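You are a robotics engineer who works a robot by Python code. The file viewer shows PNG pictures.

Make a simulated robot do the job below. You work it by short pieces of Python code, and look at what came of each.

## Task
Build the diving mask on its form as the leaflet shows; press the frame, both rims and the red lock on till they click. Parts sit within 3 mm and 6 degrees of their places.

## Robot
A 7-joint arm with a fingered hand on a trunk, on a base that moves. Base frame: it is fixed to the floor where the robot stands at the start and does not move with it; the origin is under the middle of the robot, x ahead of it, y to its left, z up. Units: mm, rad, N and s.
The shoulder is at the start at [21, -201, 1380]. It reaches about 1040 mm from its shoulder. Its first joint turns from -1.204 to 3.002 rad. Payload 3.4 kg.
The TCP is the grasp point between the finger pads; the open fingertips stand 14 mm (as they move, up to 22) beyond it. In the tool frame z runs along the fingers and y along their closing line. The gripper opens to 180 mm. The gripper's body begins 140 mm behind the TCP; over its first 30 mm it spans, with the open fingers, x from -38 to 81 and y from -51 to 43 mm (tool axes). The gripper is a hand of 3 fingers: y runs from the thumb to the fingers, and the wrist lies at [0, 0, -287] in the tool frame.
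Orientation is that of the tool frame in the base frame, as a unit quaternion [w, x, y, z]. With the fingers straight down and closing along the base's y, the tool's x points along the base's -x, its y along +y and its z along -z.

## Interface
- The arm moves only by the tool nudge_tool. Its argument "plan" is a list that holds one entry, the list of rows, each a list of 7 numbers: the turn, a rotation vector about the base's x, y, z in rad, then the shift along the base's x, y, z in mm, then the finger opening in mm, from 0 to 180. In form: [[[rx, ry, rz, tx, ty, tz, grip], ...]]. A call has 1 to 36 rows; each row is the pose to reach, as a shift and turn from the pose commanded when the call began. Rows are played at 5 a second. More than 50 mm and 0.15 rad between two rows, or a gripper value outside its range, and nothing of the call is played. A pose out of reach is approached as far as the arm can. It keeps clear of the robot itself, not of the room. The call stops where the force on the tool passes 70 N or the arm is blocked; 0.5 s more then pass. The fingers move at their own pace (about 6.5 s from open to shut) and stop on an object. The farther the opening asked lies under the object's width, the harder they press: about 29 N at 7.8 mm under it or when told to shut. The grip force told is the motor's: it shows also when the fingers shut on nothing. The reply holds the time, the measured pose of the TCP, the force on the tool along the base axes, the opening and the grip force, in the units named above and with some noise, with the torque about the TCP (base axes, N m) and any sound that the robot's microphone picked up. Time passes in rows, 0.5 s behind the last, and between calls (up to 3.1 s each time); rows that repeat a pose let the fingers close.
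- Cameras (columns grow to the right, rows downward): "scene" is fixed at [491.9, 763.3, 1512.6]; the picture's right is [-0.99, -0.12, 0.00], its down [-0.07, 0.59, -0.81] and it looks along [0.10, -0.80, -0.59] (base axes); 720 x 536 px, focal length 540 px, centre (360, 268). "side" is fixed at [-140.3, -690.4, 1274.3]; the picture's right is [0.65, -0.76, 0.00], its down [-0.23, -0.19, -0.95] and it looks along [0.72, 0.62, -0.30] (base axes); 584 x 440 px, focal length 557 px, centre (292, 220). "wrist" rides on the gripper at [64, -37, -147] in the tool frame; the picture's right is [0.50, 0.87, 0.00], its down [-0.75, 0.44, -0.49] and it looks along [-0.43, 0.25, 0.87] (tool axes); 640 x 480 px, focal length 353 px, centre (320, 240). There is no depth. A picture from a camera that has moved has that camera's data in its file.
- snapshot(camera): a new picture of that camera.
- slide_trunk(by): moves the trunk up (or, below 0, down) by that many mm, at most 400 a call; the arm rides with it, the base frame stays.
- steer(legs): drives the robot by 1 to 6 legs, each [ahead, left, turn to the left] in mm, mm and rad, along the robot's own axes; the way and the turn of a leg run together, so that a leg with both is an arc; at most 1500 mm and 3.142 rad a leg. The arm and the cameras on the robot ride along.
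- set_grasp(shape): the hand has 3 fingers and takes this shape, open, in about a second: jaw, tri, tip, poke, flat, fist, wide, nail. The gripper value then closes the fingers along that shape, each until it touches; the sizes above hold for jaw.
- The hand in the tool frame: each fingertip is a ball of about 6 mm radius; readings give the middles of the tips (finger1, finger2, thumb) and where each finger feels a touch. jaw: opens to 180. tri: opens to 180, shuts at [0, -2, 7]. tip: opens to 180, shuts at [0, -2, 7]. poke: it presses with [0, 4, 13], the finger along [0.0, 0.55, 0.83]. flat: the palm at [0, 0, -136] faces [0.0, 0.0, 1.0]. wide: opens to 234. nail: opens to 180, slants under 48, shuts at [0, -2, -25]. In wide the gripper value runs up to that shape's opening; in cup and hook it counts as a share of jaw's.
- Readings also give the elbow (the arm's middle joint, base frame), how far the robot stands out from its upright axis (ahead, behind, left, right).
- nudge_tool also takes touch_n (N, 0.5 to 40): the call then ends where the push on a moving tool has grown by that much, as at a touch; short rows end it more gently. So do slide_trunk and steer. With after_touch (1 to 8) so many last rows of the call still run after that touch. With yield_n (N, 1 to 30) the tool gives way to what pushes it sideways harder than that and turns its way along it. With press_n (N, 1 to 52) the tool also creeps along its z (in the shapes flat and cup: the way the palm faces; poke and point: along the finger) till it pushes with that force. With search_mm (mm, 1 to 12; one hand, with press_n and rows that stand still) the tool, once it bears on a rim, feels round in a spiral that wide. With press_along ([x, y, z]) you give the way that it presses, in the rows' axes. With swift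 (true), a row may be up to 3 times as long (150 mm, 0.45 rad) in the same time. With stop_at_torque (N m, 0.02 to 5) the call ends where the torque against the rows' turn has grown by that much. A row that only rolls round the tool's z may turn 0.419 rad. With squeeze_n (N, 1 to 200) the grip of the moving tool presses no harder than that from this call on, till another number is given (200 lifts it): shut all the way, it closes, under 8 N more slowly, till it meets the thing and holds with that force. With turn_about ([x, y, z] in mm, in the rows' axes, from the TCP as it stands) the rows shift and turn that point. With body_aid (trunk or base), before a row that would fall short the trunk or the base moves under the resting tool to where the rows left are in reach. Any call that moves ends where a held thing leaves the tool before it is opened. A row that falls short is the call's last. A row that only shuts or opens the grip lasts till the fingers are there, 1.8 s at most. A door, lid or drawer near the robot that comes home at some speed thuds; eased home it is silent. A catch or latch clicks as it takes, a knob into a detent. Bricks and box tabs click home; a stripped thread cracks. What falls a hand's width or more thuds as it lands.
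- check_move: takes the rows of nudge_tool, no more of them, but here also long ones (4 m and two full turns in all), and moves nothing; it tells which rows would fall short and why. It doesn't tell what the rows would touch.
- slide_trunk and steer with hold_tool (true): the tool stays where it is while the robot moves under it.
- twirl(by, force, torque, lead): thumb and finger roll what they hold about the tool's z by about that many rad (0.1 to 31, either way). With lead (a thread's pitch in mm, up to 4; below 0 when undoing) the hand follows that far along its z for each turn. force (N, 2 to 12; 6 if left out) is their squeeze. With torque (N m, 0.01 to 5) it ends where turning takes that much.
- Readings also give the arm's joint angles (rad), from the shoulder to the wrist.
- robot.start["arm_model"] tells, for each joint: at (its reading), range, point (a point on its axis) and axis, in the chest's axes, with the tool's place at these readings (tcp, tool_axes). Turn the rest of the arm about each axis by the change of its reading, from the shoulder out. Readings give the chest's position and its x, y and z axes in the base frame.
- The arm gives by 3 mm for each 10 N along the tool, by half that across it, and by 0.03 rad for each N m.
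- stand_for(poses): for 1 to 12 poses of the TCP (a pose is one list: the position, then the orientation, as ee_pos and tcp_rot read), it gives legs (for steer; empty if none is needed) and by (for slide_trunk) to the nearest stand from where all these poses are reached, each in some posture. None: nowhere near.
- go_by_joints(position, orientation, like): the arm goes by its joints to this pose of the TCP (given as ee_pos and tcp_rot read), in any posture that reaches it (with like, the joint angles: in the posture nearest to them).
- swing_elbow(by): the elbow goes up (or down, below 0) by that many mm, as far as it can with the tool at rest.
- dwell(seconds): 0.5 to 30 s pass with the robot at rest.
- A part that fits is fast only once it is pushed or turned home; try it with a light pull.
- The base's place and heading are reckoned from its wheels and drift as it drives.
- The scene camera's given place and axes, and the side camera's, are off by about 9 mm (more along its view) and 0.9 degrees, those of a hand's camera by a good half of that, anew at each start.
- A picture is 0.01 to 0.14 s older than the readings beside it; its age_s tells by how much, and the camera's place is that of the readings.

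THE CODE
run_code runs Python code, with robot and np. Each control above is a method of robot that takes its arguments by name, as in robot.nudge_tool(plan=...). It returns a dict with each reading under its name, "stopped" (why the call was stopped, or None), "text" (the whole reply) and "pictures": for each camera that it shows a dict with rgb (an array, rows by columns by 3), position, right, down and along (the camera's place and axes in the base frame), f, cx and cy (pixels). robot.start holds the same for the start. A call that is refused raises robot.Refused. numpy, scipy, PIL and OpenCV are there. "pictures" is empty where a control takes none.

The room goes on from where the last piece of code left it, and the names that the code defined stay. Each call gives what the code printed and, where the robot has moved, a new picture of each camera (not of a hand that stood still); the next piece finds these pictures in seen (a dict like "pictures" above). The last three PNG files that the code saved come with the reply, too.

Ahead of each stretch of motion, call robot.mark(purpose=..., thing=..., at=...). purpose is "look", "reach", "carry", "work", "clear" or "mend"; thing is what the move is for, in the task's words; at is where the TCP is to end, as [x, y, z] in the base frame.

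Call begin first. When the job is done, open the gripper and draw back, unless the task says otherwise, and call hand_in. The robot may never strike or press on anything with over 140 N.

Request:
begin()

```text
The code runs in /workdir/runs/start0.
clock: 0.0
ee_pos: [359.1, -534.4, 1157.3]
tcp_rot: [0.0, -0.001, 1.0, 0.0]
wrist_force: [0.6, 0.8, -0.6]
wrist_torque: [-0.01, -0.02, -0.02]
finger_gap: 179.8
gripper_force: 0.1
shape: jaw
fingertips: [[82.5, 48.2, 6.5], [-82.7, 48.0, 6.4], [-0.4, -95.7, 6.4]]
joint angles: [1.257, 1.719, -1.086, 2.138, 1.696, -1.693, -1.134]
elbow: [-0.9, -583.5, 1403.2]
trunk travel left (down, up): [-485.0, 57.0]
robot x, y, heading: [1.6, 0.5, 0.001]
stands out: [452.0, 256.0, 236.0, 666.0]
chest position: [1.4, -9.8, 1378.4]
chest axes: [[1.0, 0.0, -0.0029], [0.0, 1.0, 0.0063], [0.0029, -0.0063, 1.0]]
at 0 s; pictures: scene, wrist, side
```

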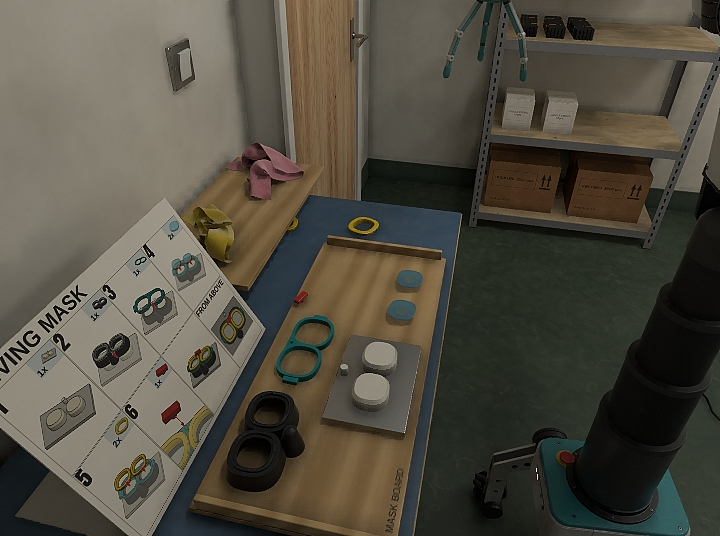

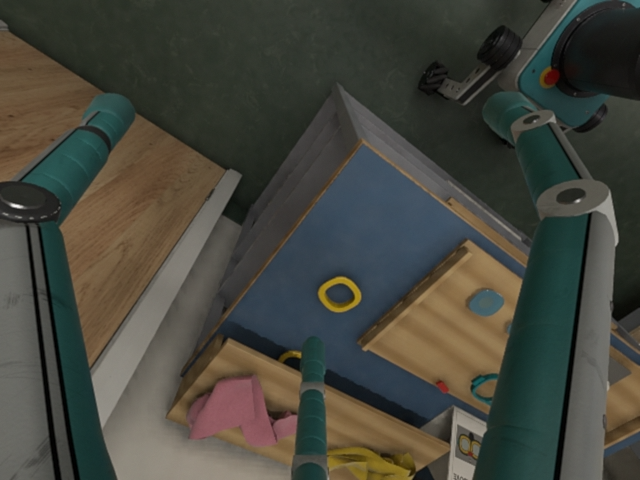

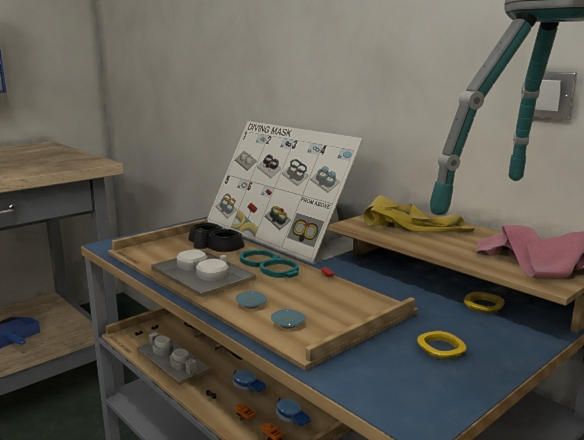

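```python
from PIL import Image
import cv2, json
print({k:(v if k not in('pictures',) else None) for k,v in robot.start.items()})
P=robot.start['pictures']
def crop(pic,box,s,name):
    im=Image.fromarray(pic['rgb'] if isinstance(pic,dict) else pic).crop(box)
    im=im.resize((int(im.width*s),int(im.height*s)),Image.LANCZOS); im.save(name)
for k,v in P.items(): print(k,{a:b for a,b in v.items() if a!='rgb'})
crop(P['scene'],(0,190,280,536),4,'a.png')
crop(P['side'],(190,110,380,280),6,'b.png')
crop(P['scene'],(190,200,470,536),4,'c.png')
```

```text
{'stopped': None, 'text': 'clock: 0.0\nee_pos: [359.1, -534.4, 1157.3]\ntcp_rot: [0.0, -0.001, 1.0, 0.0]\nwrist_force: [0.6, 0.8, -0.6]\nwrist_torque: [-0.01, -0.02, -0.02]\nfinger_gap: 179.8\ngripper_force: 0.1\nshape: jaw\nfingertips: [[82.5, 48.2, 6.5], [-82.7, 48.0, 6.4], [-0.4, -95.7, 6.4]]\njoint angles: [1.257, 1.719, -1.086, 2.138, 1.696, -1.693, -1.134]\nelbow: [-0.9, -583.5, 1403.2]\ntrunk travel left (down, up): [-485.0, 57.0]\nrobot x, y, heading: [1.6, 0.5, 0.001]\nstands out: [452.0, 256.0, 236.0, 666.0]\nchest position: [1.4, -9.8, 1378.4]\nchest axes: [[1.0, 0.0, -0.0029], [0.0, 1.0, 0.0063], [0.0029, -0.0063, 1.0]]', 'clock': 0.0, 'ee_pos': [359.1, -534.4, 1157.3], 'tcp_rot': [0.0, -0.001, 1.0, 0.0], 'wrist_force': [0.6, 0.8, -0.6], 'wrist_torque': [-0.01, -0.02, -0.02], 'finger_gap': 179.8, 'gripper_force': 0.1, 'shape': 'jaw', 'fingertips': [[82.5, 48.2, 6.5], [-82.7, 48.0, 6.4], [-0.4, -95.7, 6.4]], 'joint angles': [1.257, 1.719, -1.086, 2.138, 1.696, -1.693, -1.134], 'elbow': [-0.9, -583.5, 1403.2], 'trunk travel left (down, up)': [-485.0, 57.0], 'robot x, y, heading': [1.6, 0.5, 0.001], 'stands out': [452.0, 256.0, 236.0, 666.0], 'chest position': [1.4, -9.8, 1378.4], 'chest axes': [[1.0, 0.0, -0.0029],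 [0.0, 1.0, 0.0063], [0.0029, -0.0063, 1.0]], 'pictures': None, 'arm_model': {'at': [1.25681, 1.71932, -1.08629, 2.1382, 1.69646, -1.69314, -1.13429], 'range': [[-1.15192, 2.96706], [-0.40143, 2.56563], [-2.56563, 2.56563], [0.03491, 2.51327], [-2.86234, 2.86234], [-2.00713, 2.00713], [-3.00197, 3.00197]], 'point': [[18.5, -117.4, 1.3], [18.5, -192.3, 1.8], [2.2, -306.4, 7.8], [-4.4, -576.9, 27.3], [110.8, -558.0, 45.3], [356.0, -516.2, 75.0], [356.2, -516.9, 20.0]], 'axis': [[0.0, -1.0, 0.0063], [-0.3078, -0.006, -0.9514], [-0.1408, -0.9887, 0.0518], [-0.1659, 0.0751, 0.9833], [0.8987, 0.4219, 0.1194], [0.4235, -0.9058, 0.0131], [0.0032, -0.013, -0.9999]], 'slides': [False, False, False, False, False, False, False], 'tcp': [356.9, -519.9, -212.2], 'tool_axes': [[-1.0, -0.0008, -0.0032], [-0.0007, 0.9999, -0.013], [0.0032, -0.013, -0.9999]]}}
scene {'position': array([ 491.9,  763.3, 1512.6]), 'right': array([-0.9922, -0.125 ,  0.    ]), 'down': array([-0.0741,  0.5882, -0.8053]), 'along': array([ 0.1007, -0.799 , -0.5929]), 'f': 540.2, 'cx': 360.0, 'cy': 268.0, 'age_s': 0.096}
wrist {'position': array([ 296.1, -570.7, 1305. ]), 'right': array([-0.5005,  0.8657,  0.0016]), 'down': array([0.7546, 0.4353, 0.4909]), 'along': array([ 0.4244,  0.2469, -0.8712]), 'f': 352.7, 'cx': 320.0, 'cy': 240.0, 'age_s': 0.018}
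side {'position': array([-140.3, -690.4, 1274.3]), 'right': array([ 0.6537, -0.7568,  0.    ]), 'down': array([-0.2256, -0.1949, -0.9545]), 'along': array([ 0.7224,  0.624 , -0.2981]), 'f': 556.9, 'cx': 292.0, 'cy': 220.0, 'age_s': 0.078}
at 0 s; pictures: a.png, b.png, c.png
```

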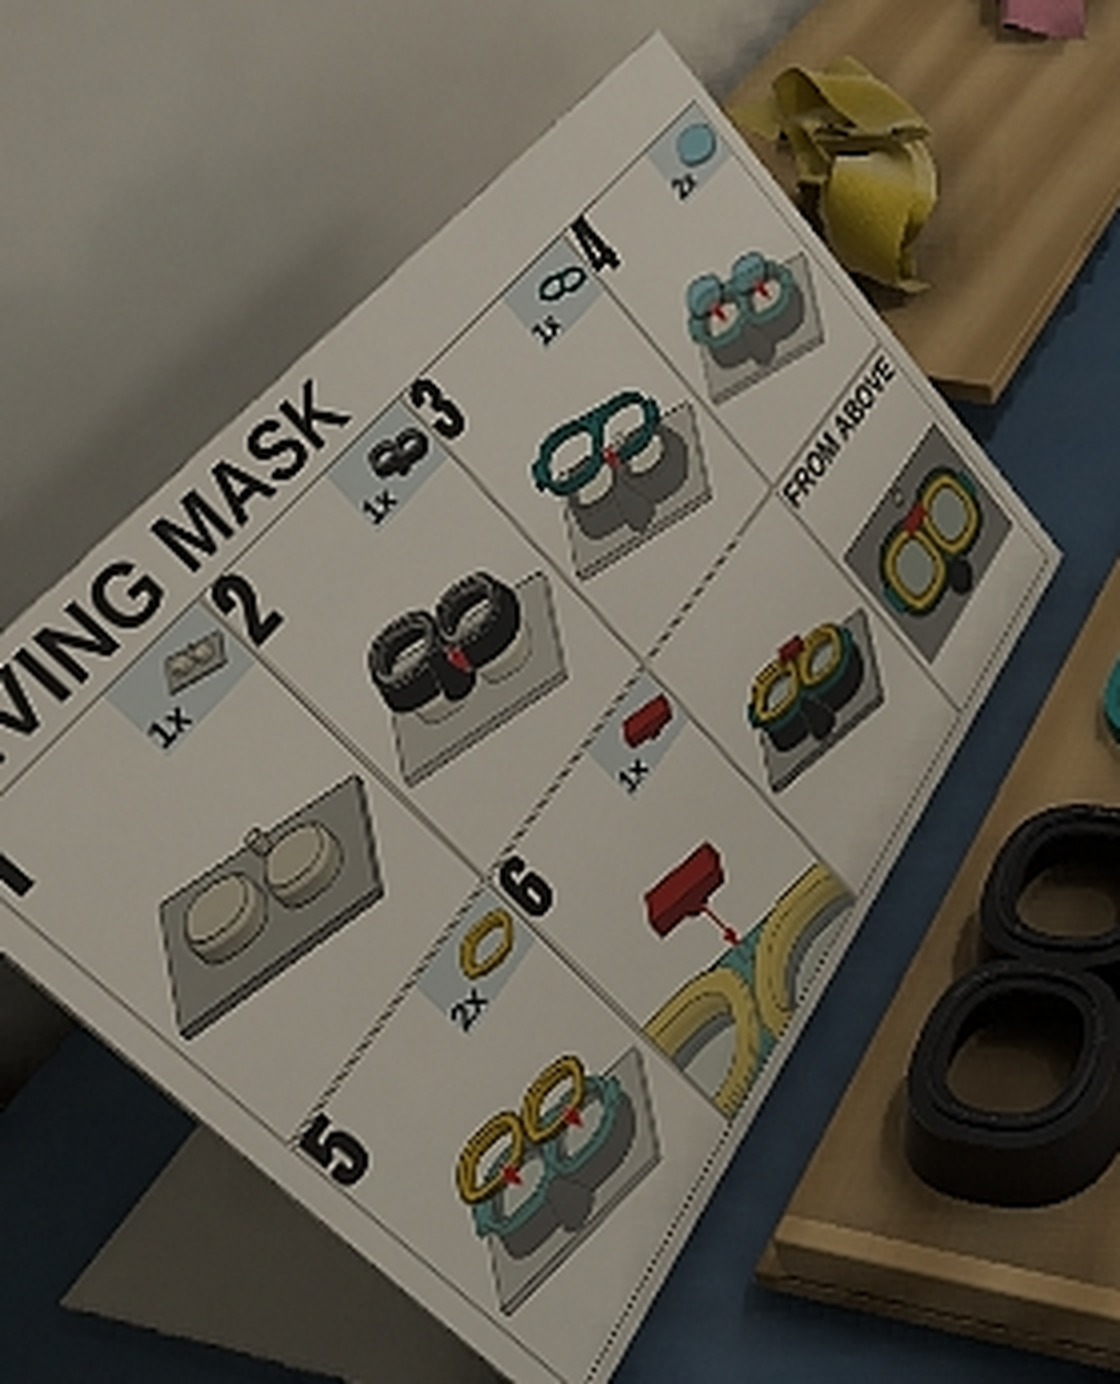

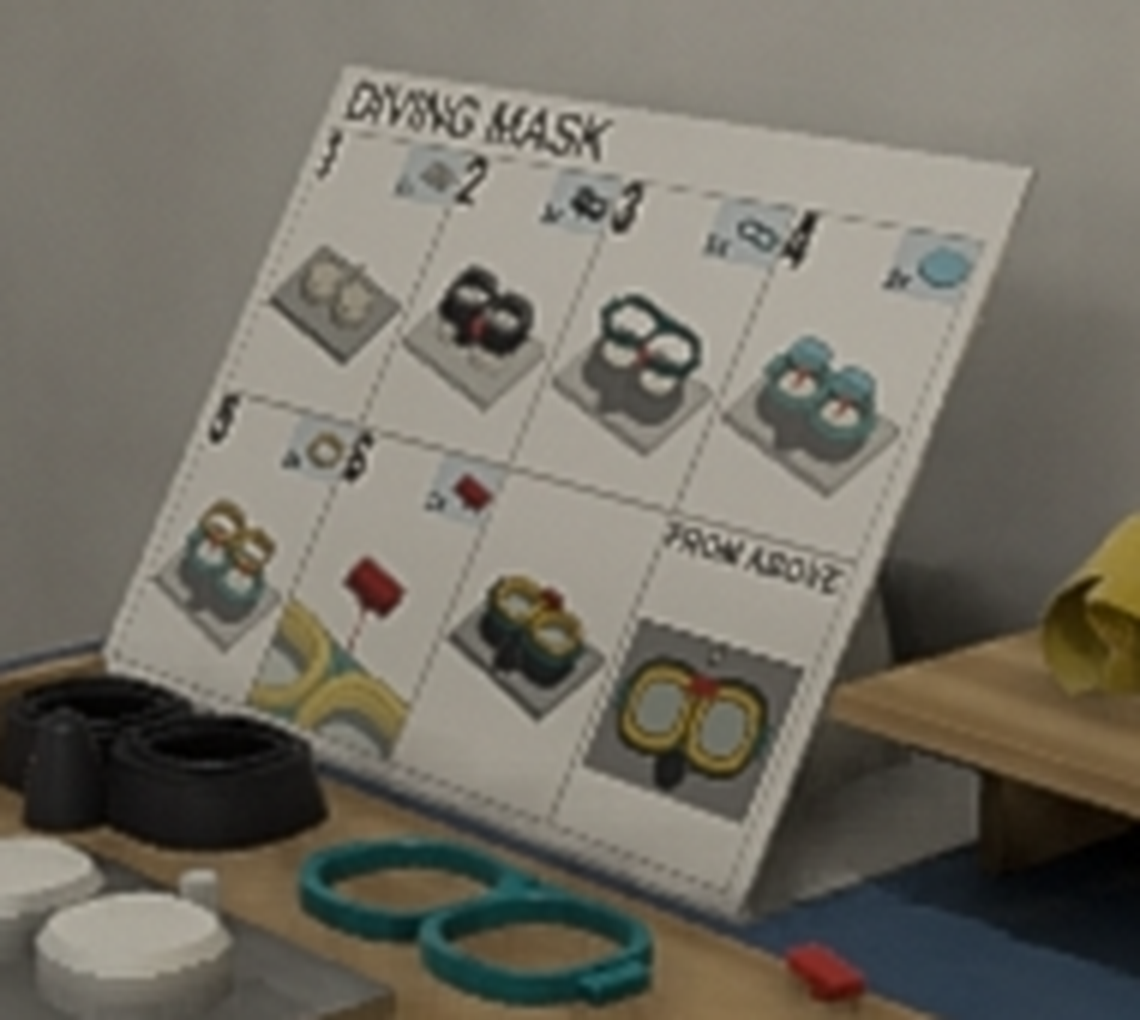

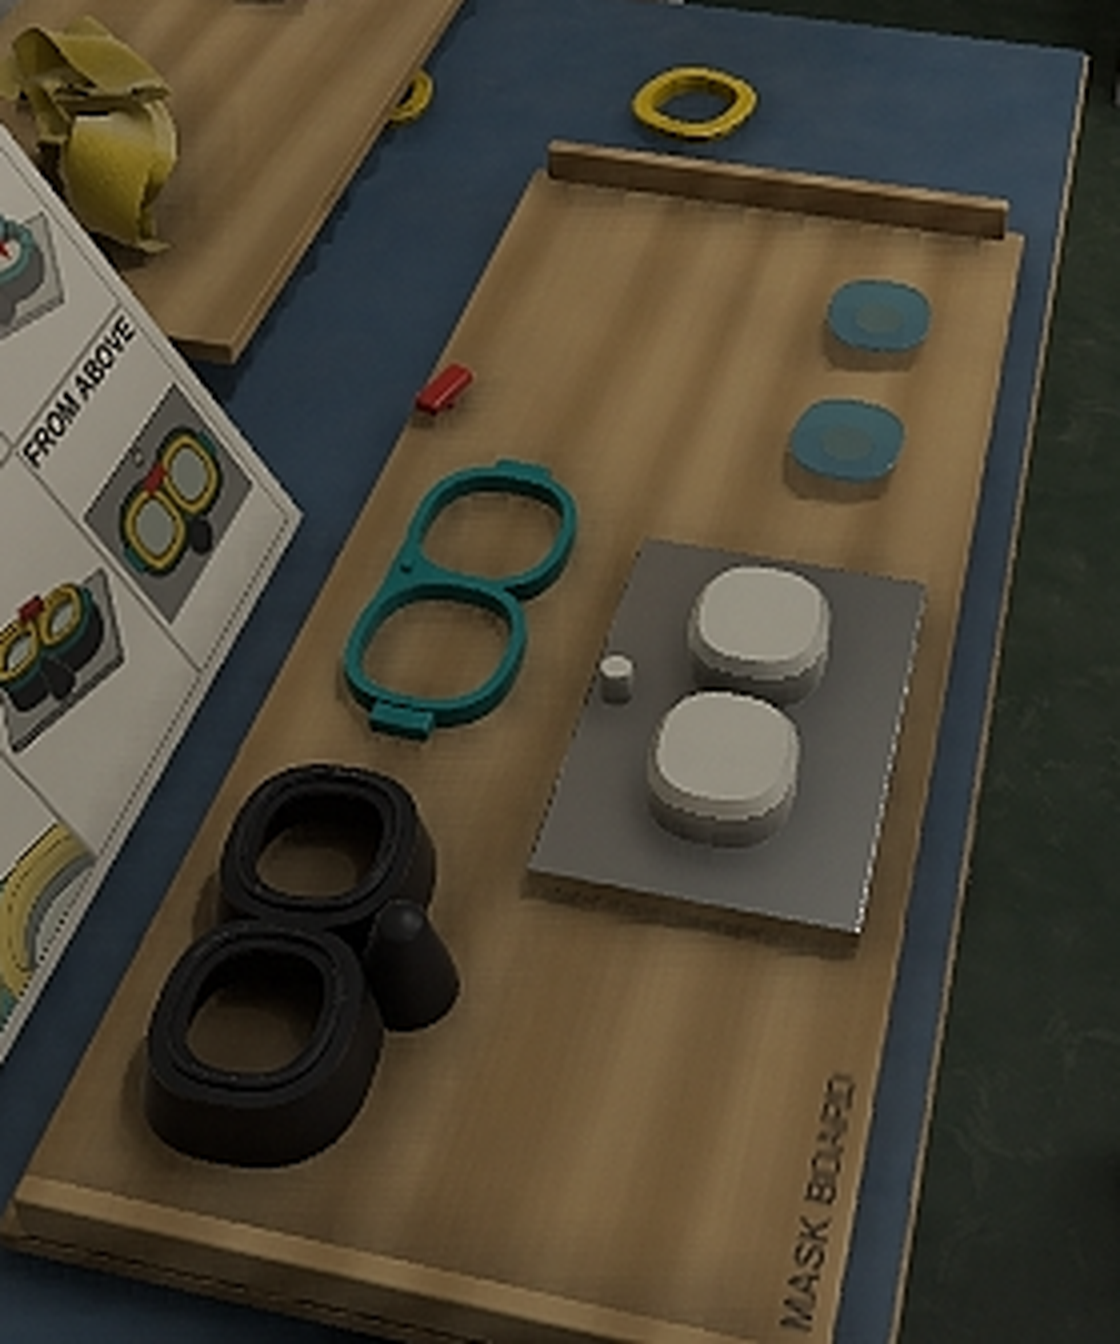

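```python
def avg(cam,n=8):
    ims=[]
    for i in range(n):
        r=robot.snapshot(camera=cam); p=r['pictures'][cam]; ims.append(p['rgb'].astype(float))
    p=dict(p); p['rgb']=np.clip(np.mean(ims,0)+.5,0,255).astype(np.uint8); p['clock']=r.get('clock'); return p
S0={c:avg(c) for c in ('scene','side','wrist')}
print(robot.snapshot(camera='side')['text'])
def gam(rgb,g=0.7): return (255*(rgb/255.)**g).astype(np.uint8)
def crop(pic,box,s,name,g=0.75,grid=0,marks=None):
    rgb=pic['rgb'] if isinstance(pic,dict) else pic
    im=Image.fromarray(gam(rgb,g)).crop(box)
    im=im.resize((int(im.width*s),int(im.height*s)),Image.BICUBIC)
    a=np.array(im)
    if grid:
        for x in range((box[0]//grid+1)*grid,box[2],grid):
            X=int((x-box[0])*s); cv2.line(a,(X,0),(X,8),(255,255,0),1); cv2.putText(a,str(x),(X-12,20),0,0.4,(255,255,0),1)
        for y in range((box[1]//grid+1)*grid,box[3],grid):
            Y=int((y-box[1])*s); cv2.line(a,(0,Y),(8,Y),(255,255,0),1); cv2.putText(a,str(y),(10,Y+4),0,0.4,(255,255,0),1)
    if marks is not None:
        for m in marks:
            cv2.circle(a,(int(round((m[0]-box[0])*s)),int(round((m[1]-box[1])*s))),1,(255,0,255),-1)
    Image.fromarray(a).save(name)
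crop(S0['side'],(130,200,350,345),6,'a.png',grid=10)
crop(S0['side'],(384,200,584,380),6,'b.png',grid=10)
crop(S0['wrist'],(250,220,530,420),5,'c.png',grid=10)
```

```text
taken
at 0 s; pictures: a.png, b.png, c.png
```

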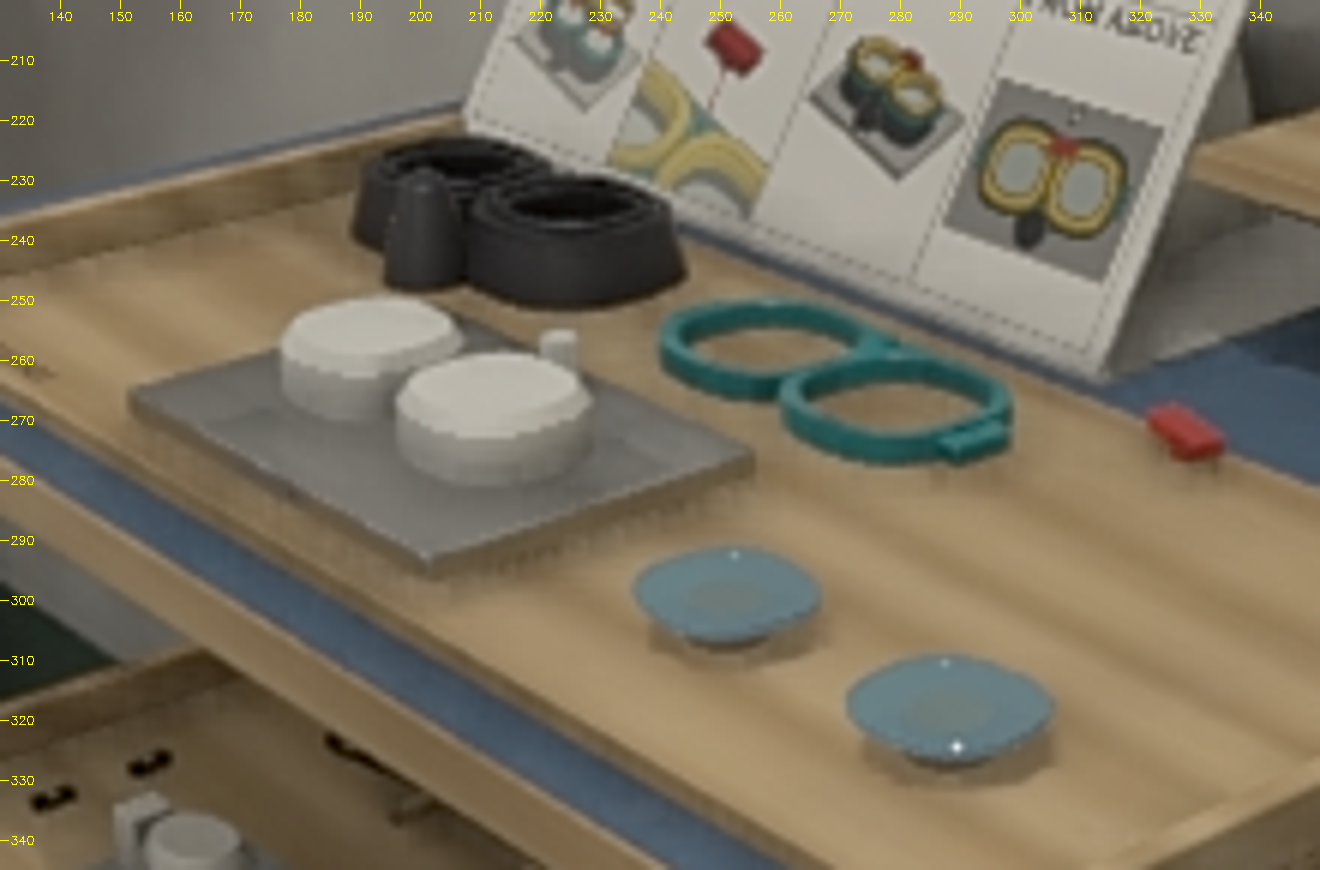

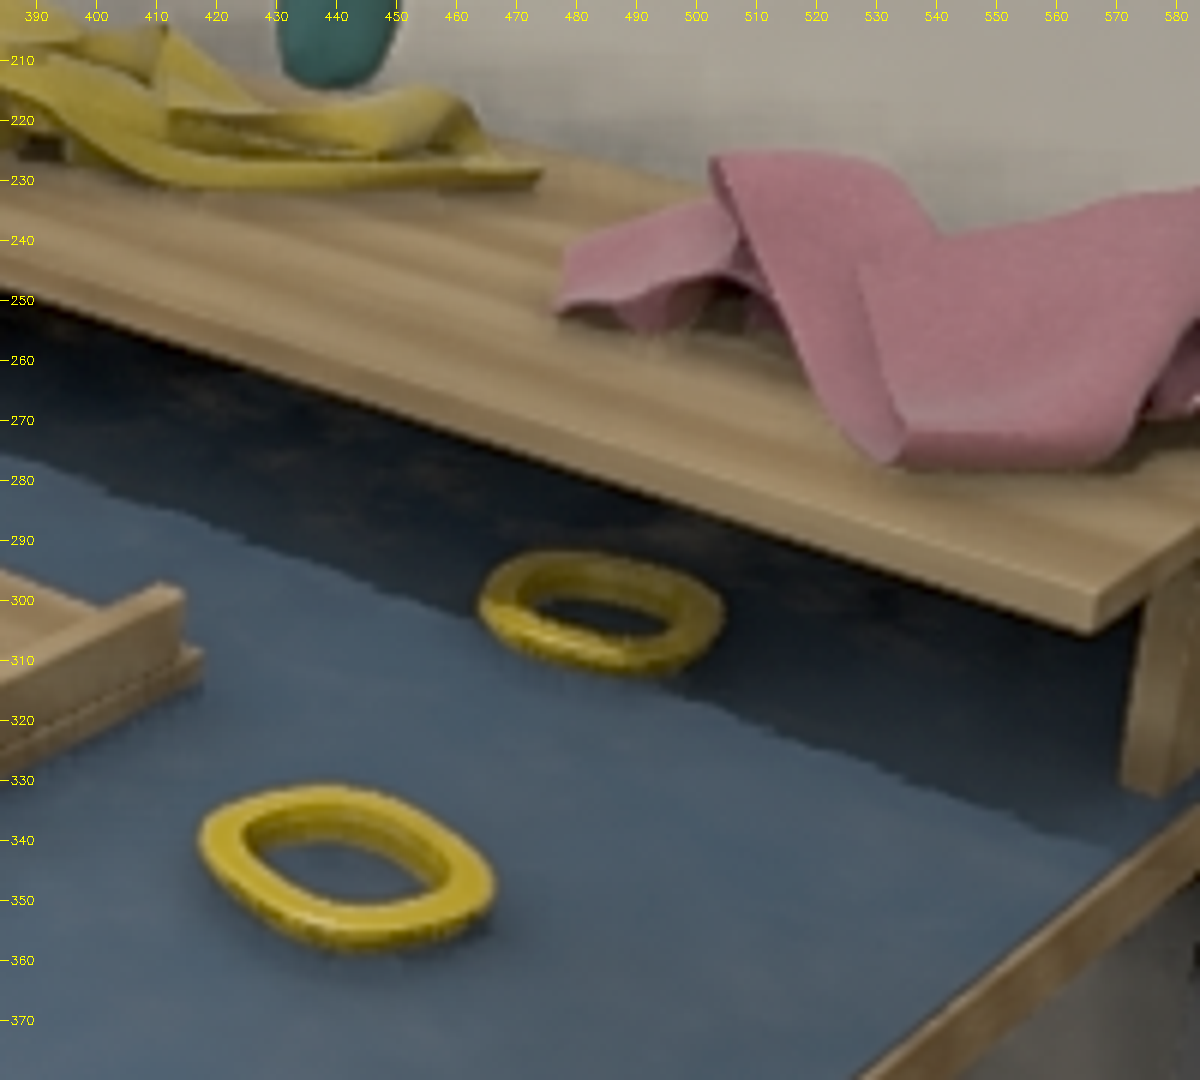

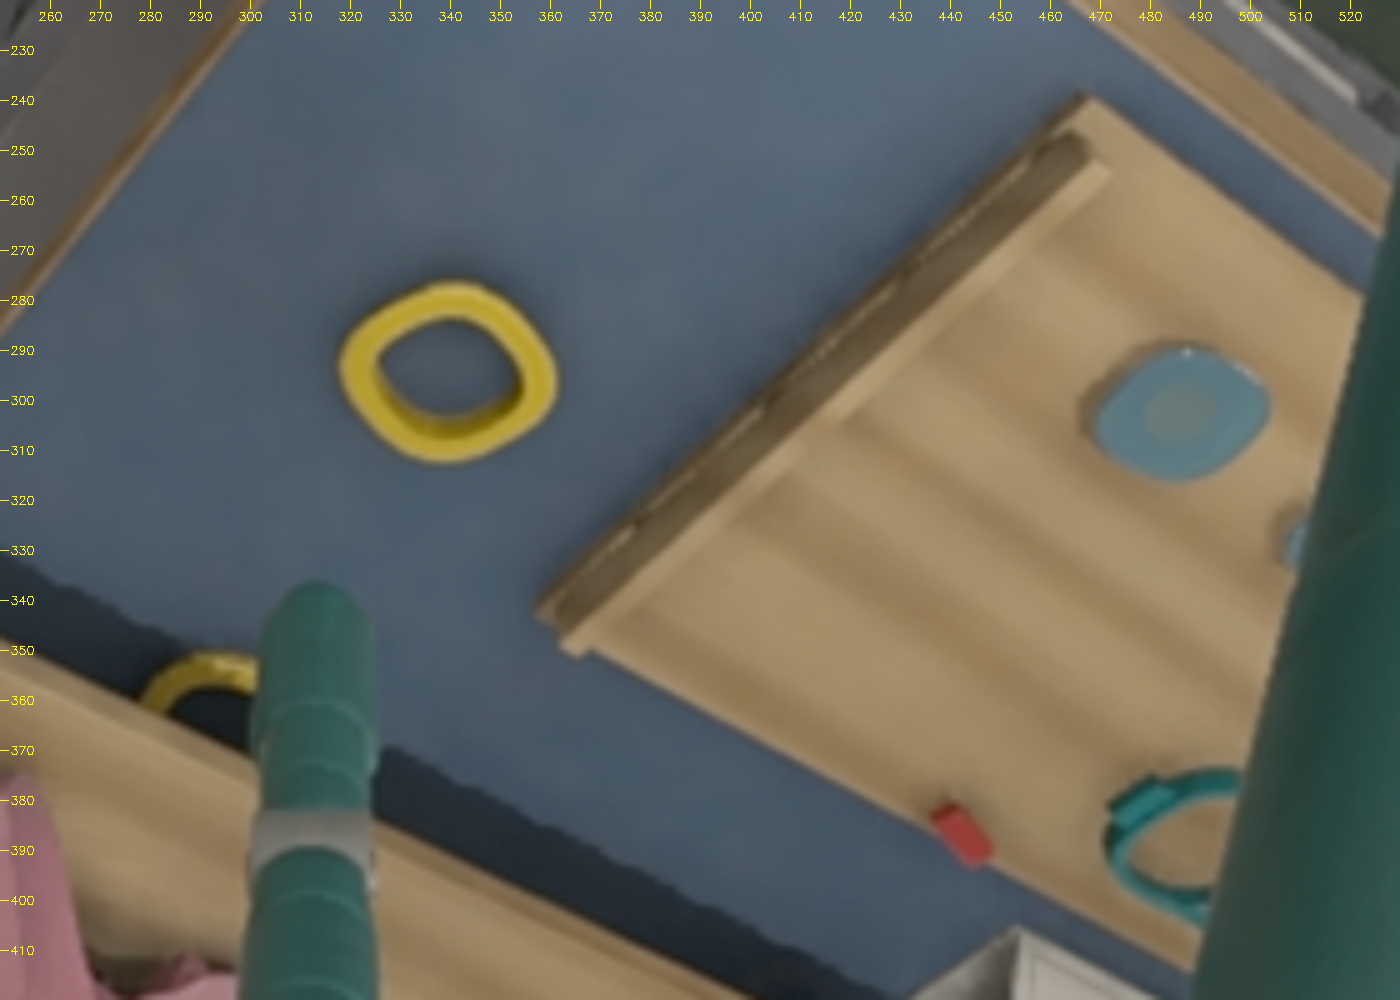

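```python
crop(S0['scene'],(270,180,470,340),7,'a.png',grid=10)
crop(S0['scene'],(260,300,440,445),8,'b.png',grid=10)
crop(S0['scene'],(180,370,330,520),8,'c.png',grid=10,g=0.5)
```

```text
at 0 s; pictures: a.png, b.png, c.png
```

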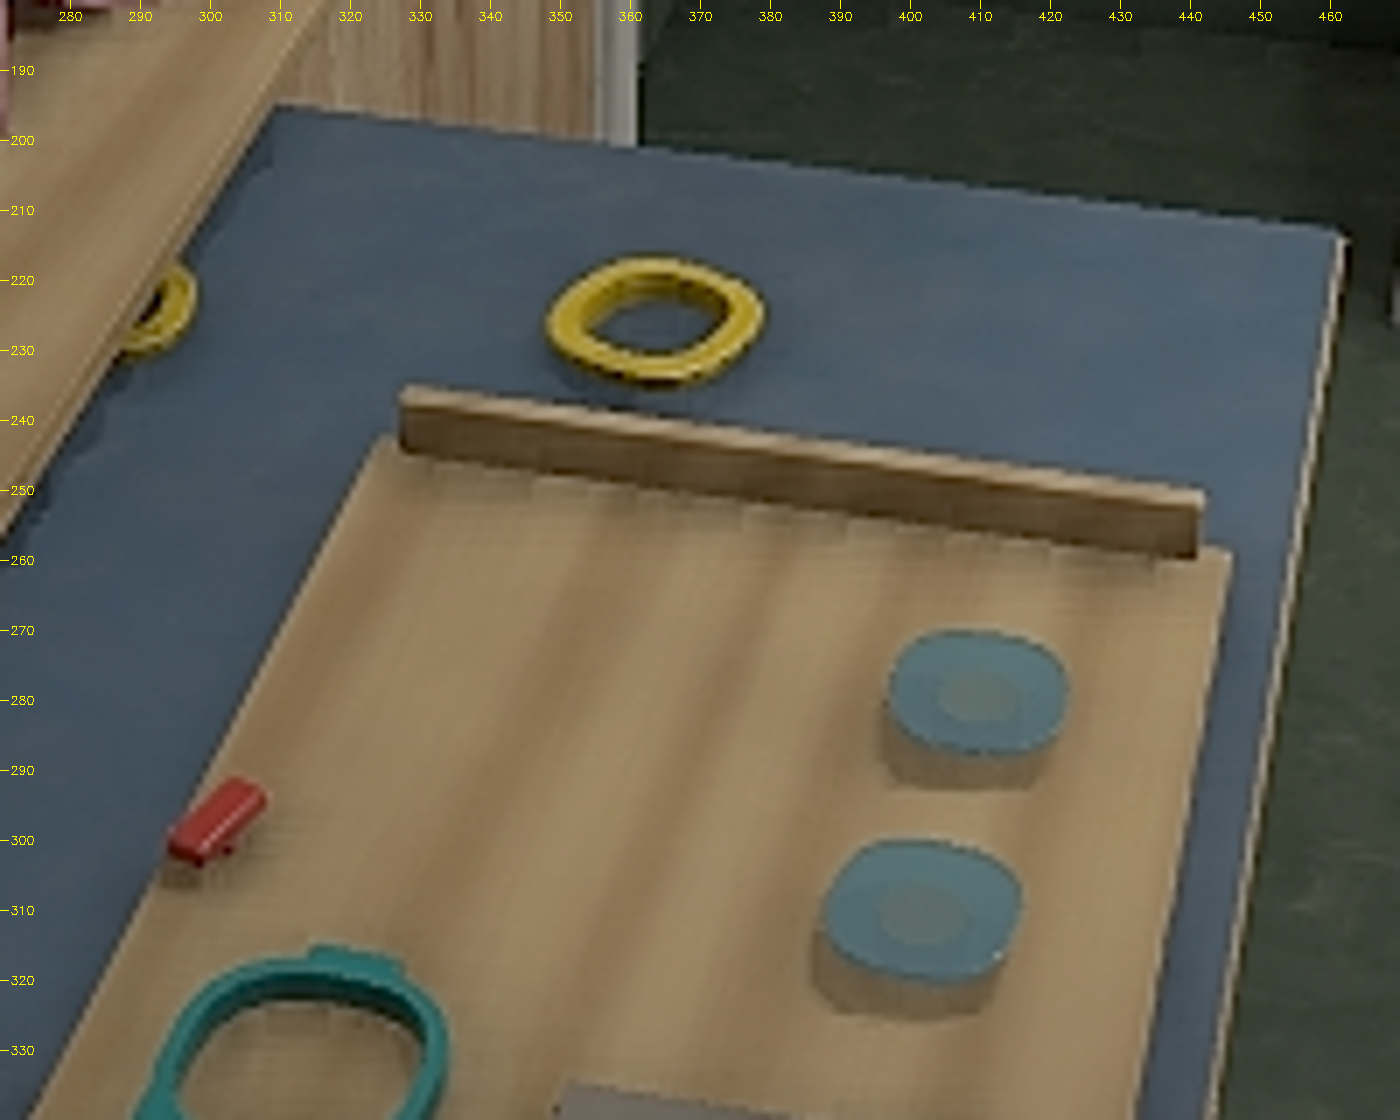

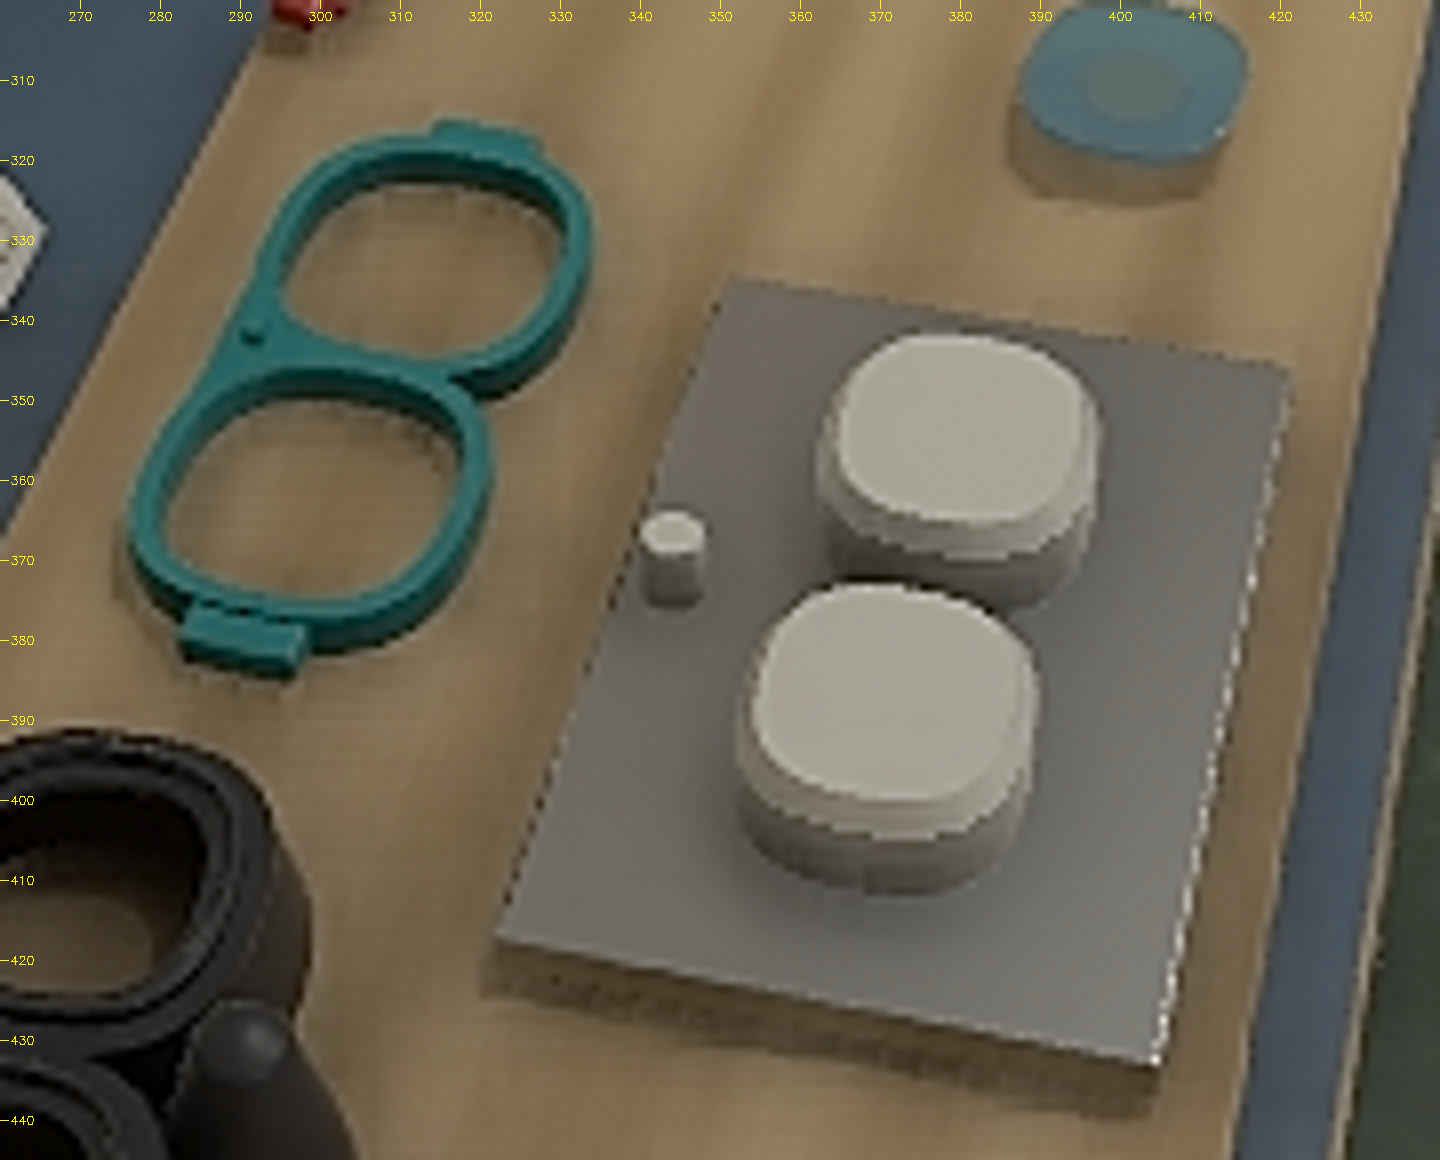

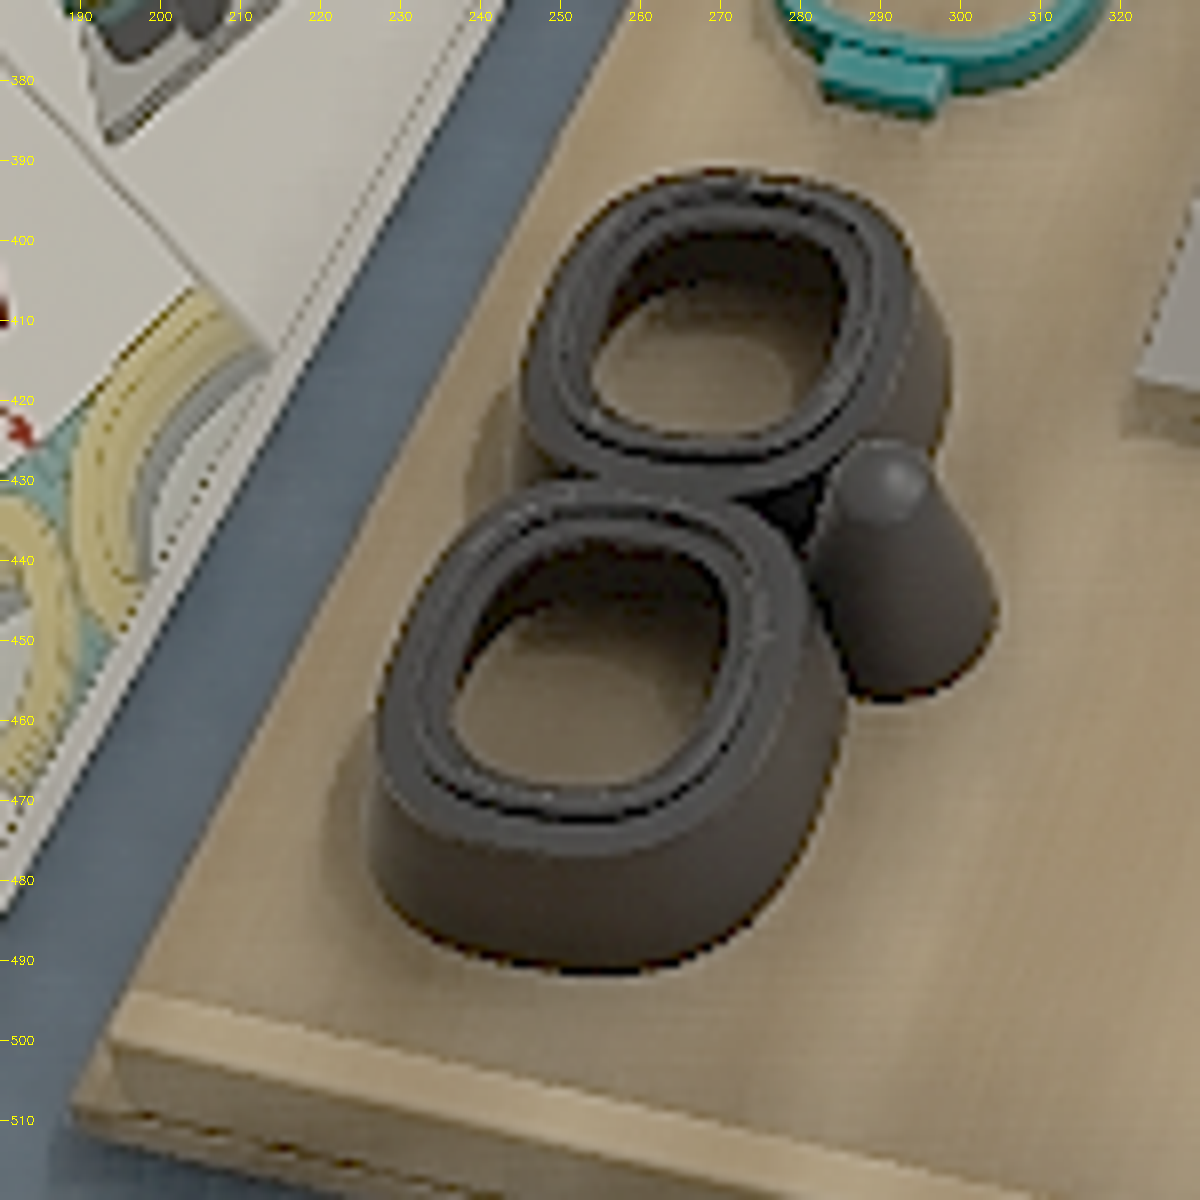

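```python
crop(S0['side'],(270,270,440,400),8,'a.png',grid=10)
crop(S0['side'],(404,0,584,230),5,'b.png',grid=10)
crop(S0['scene'],(420,0,560,100),8,'c.png',grid=10)
```

```text
at 0 s; pictures: a.png, b.png, c.png
```

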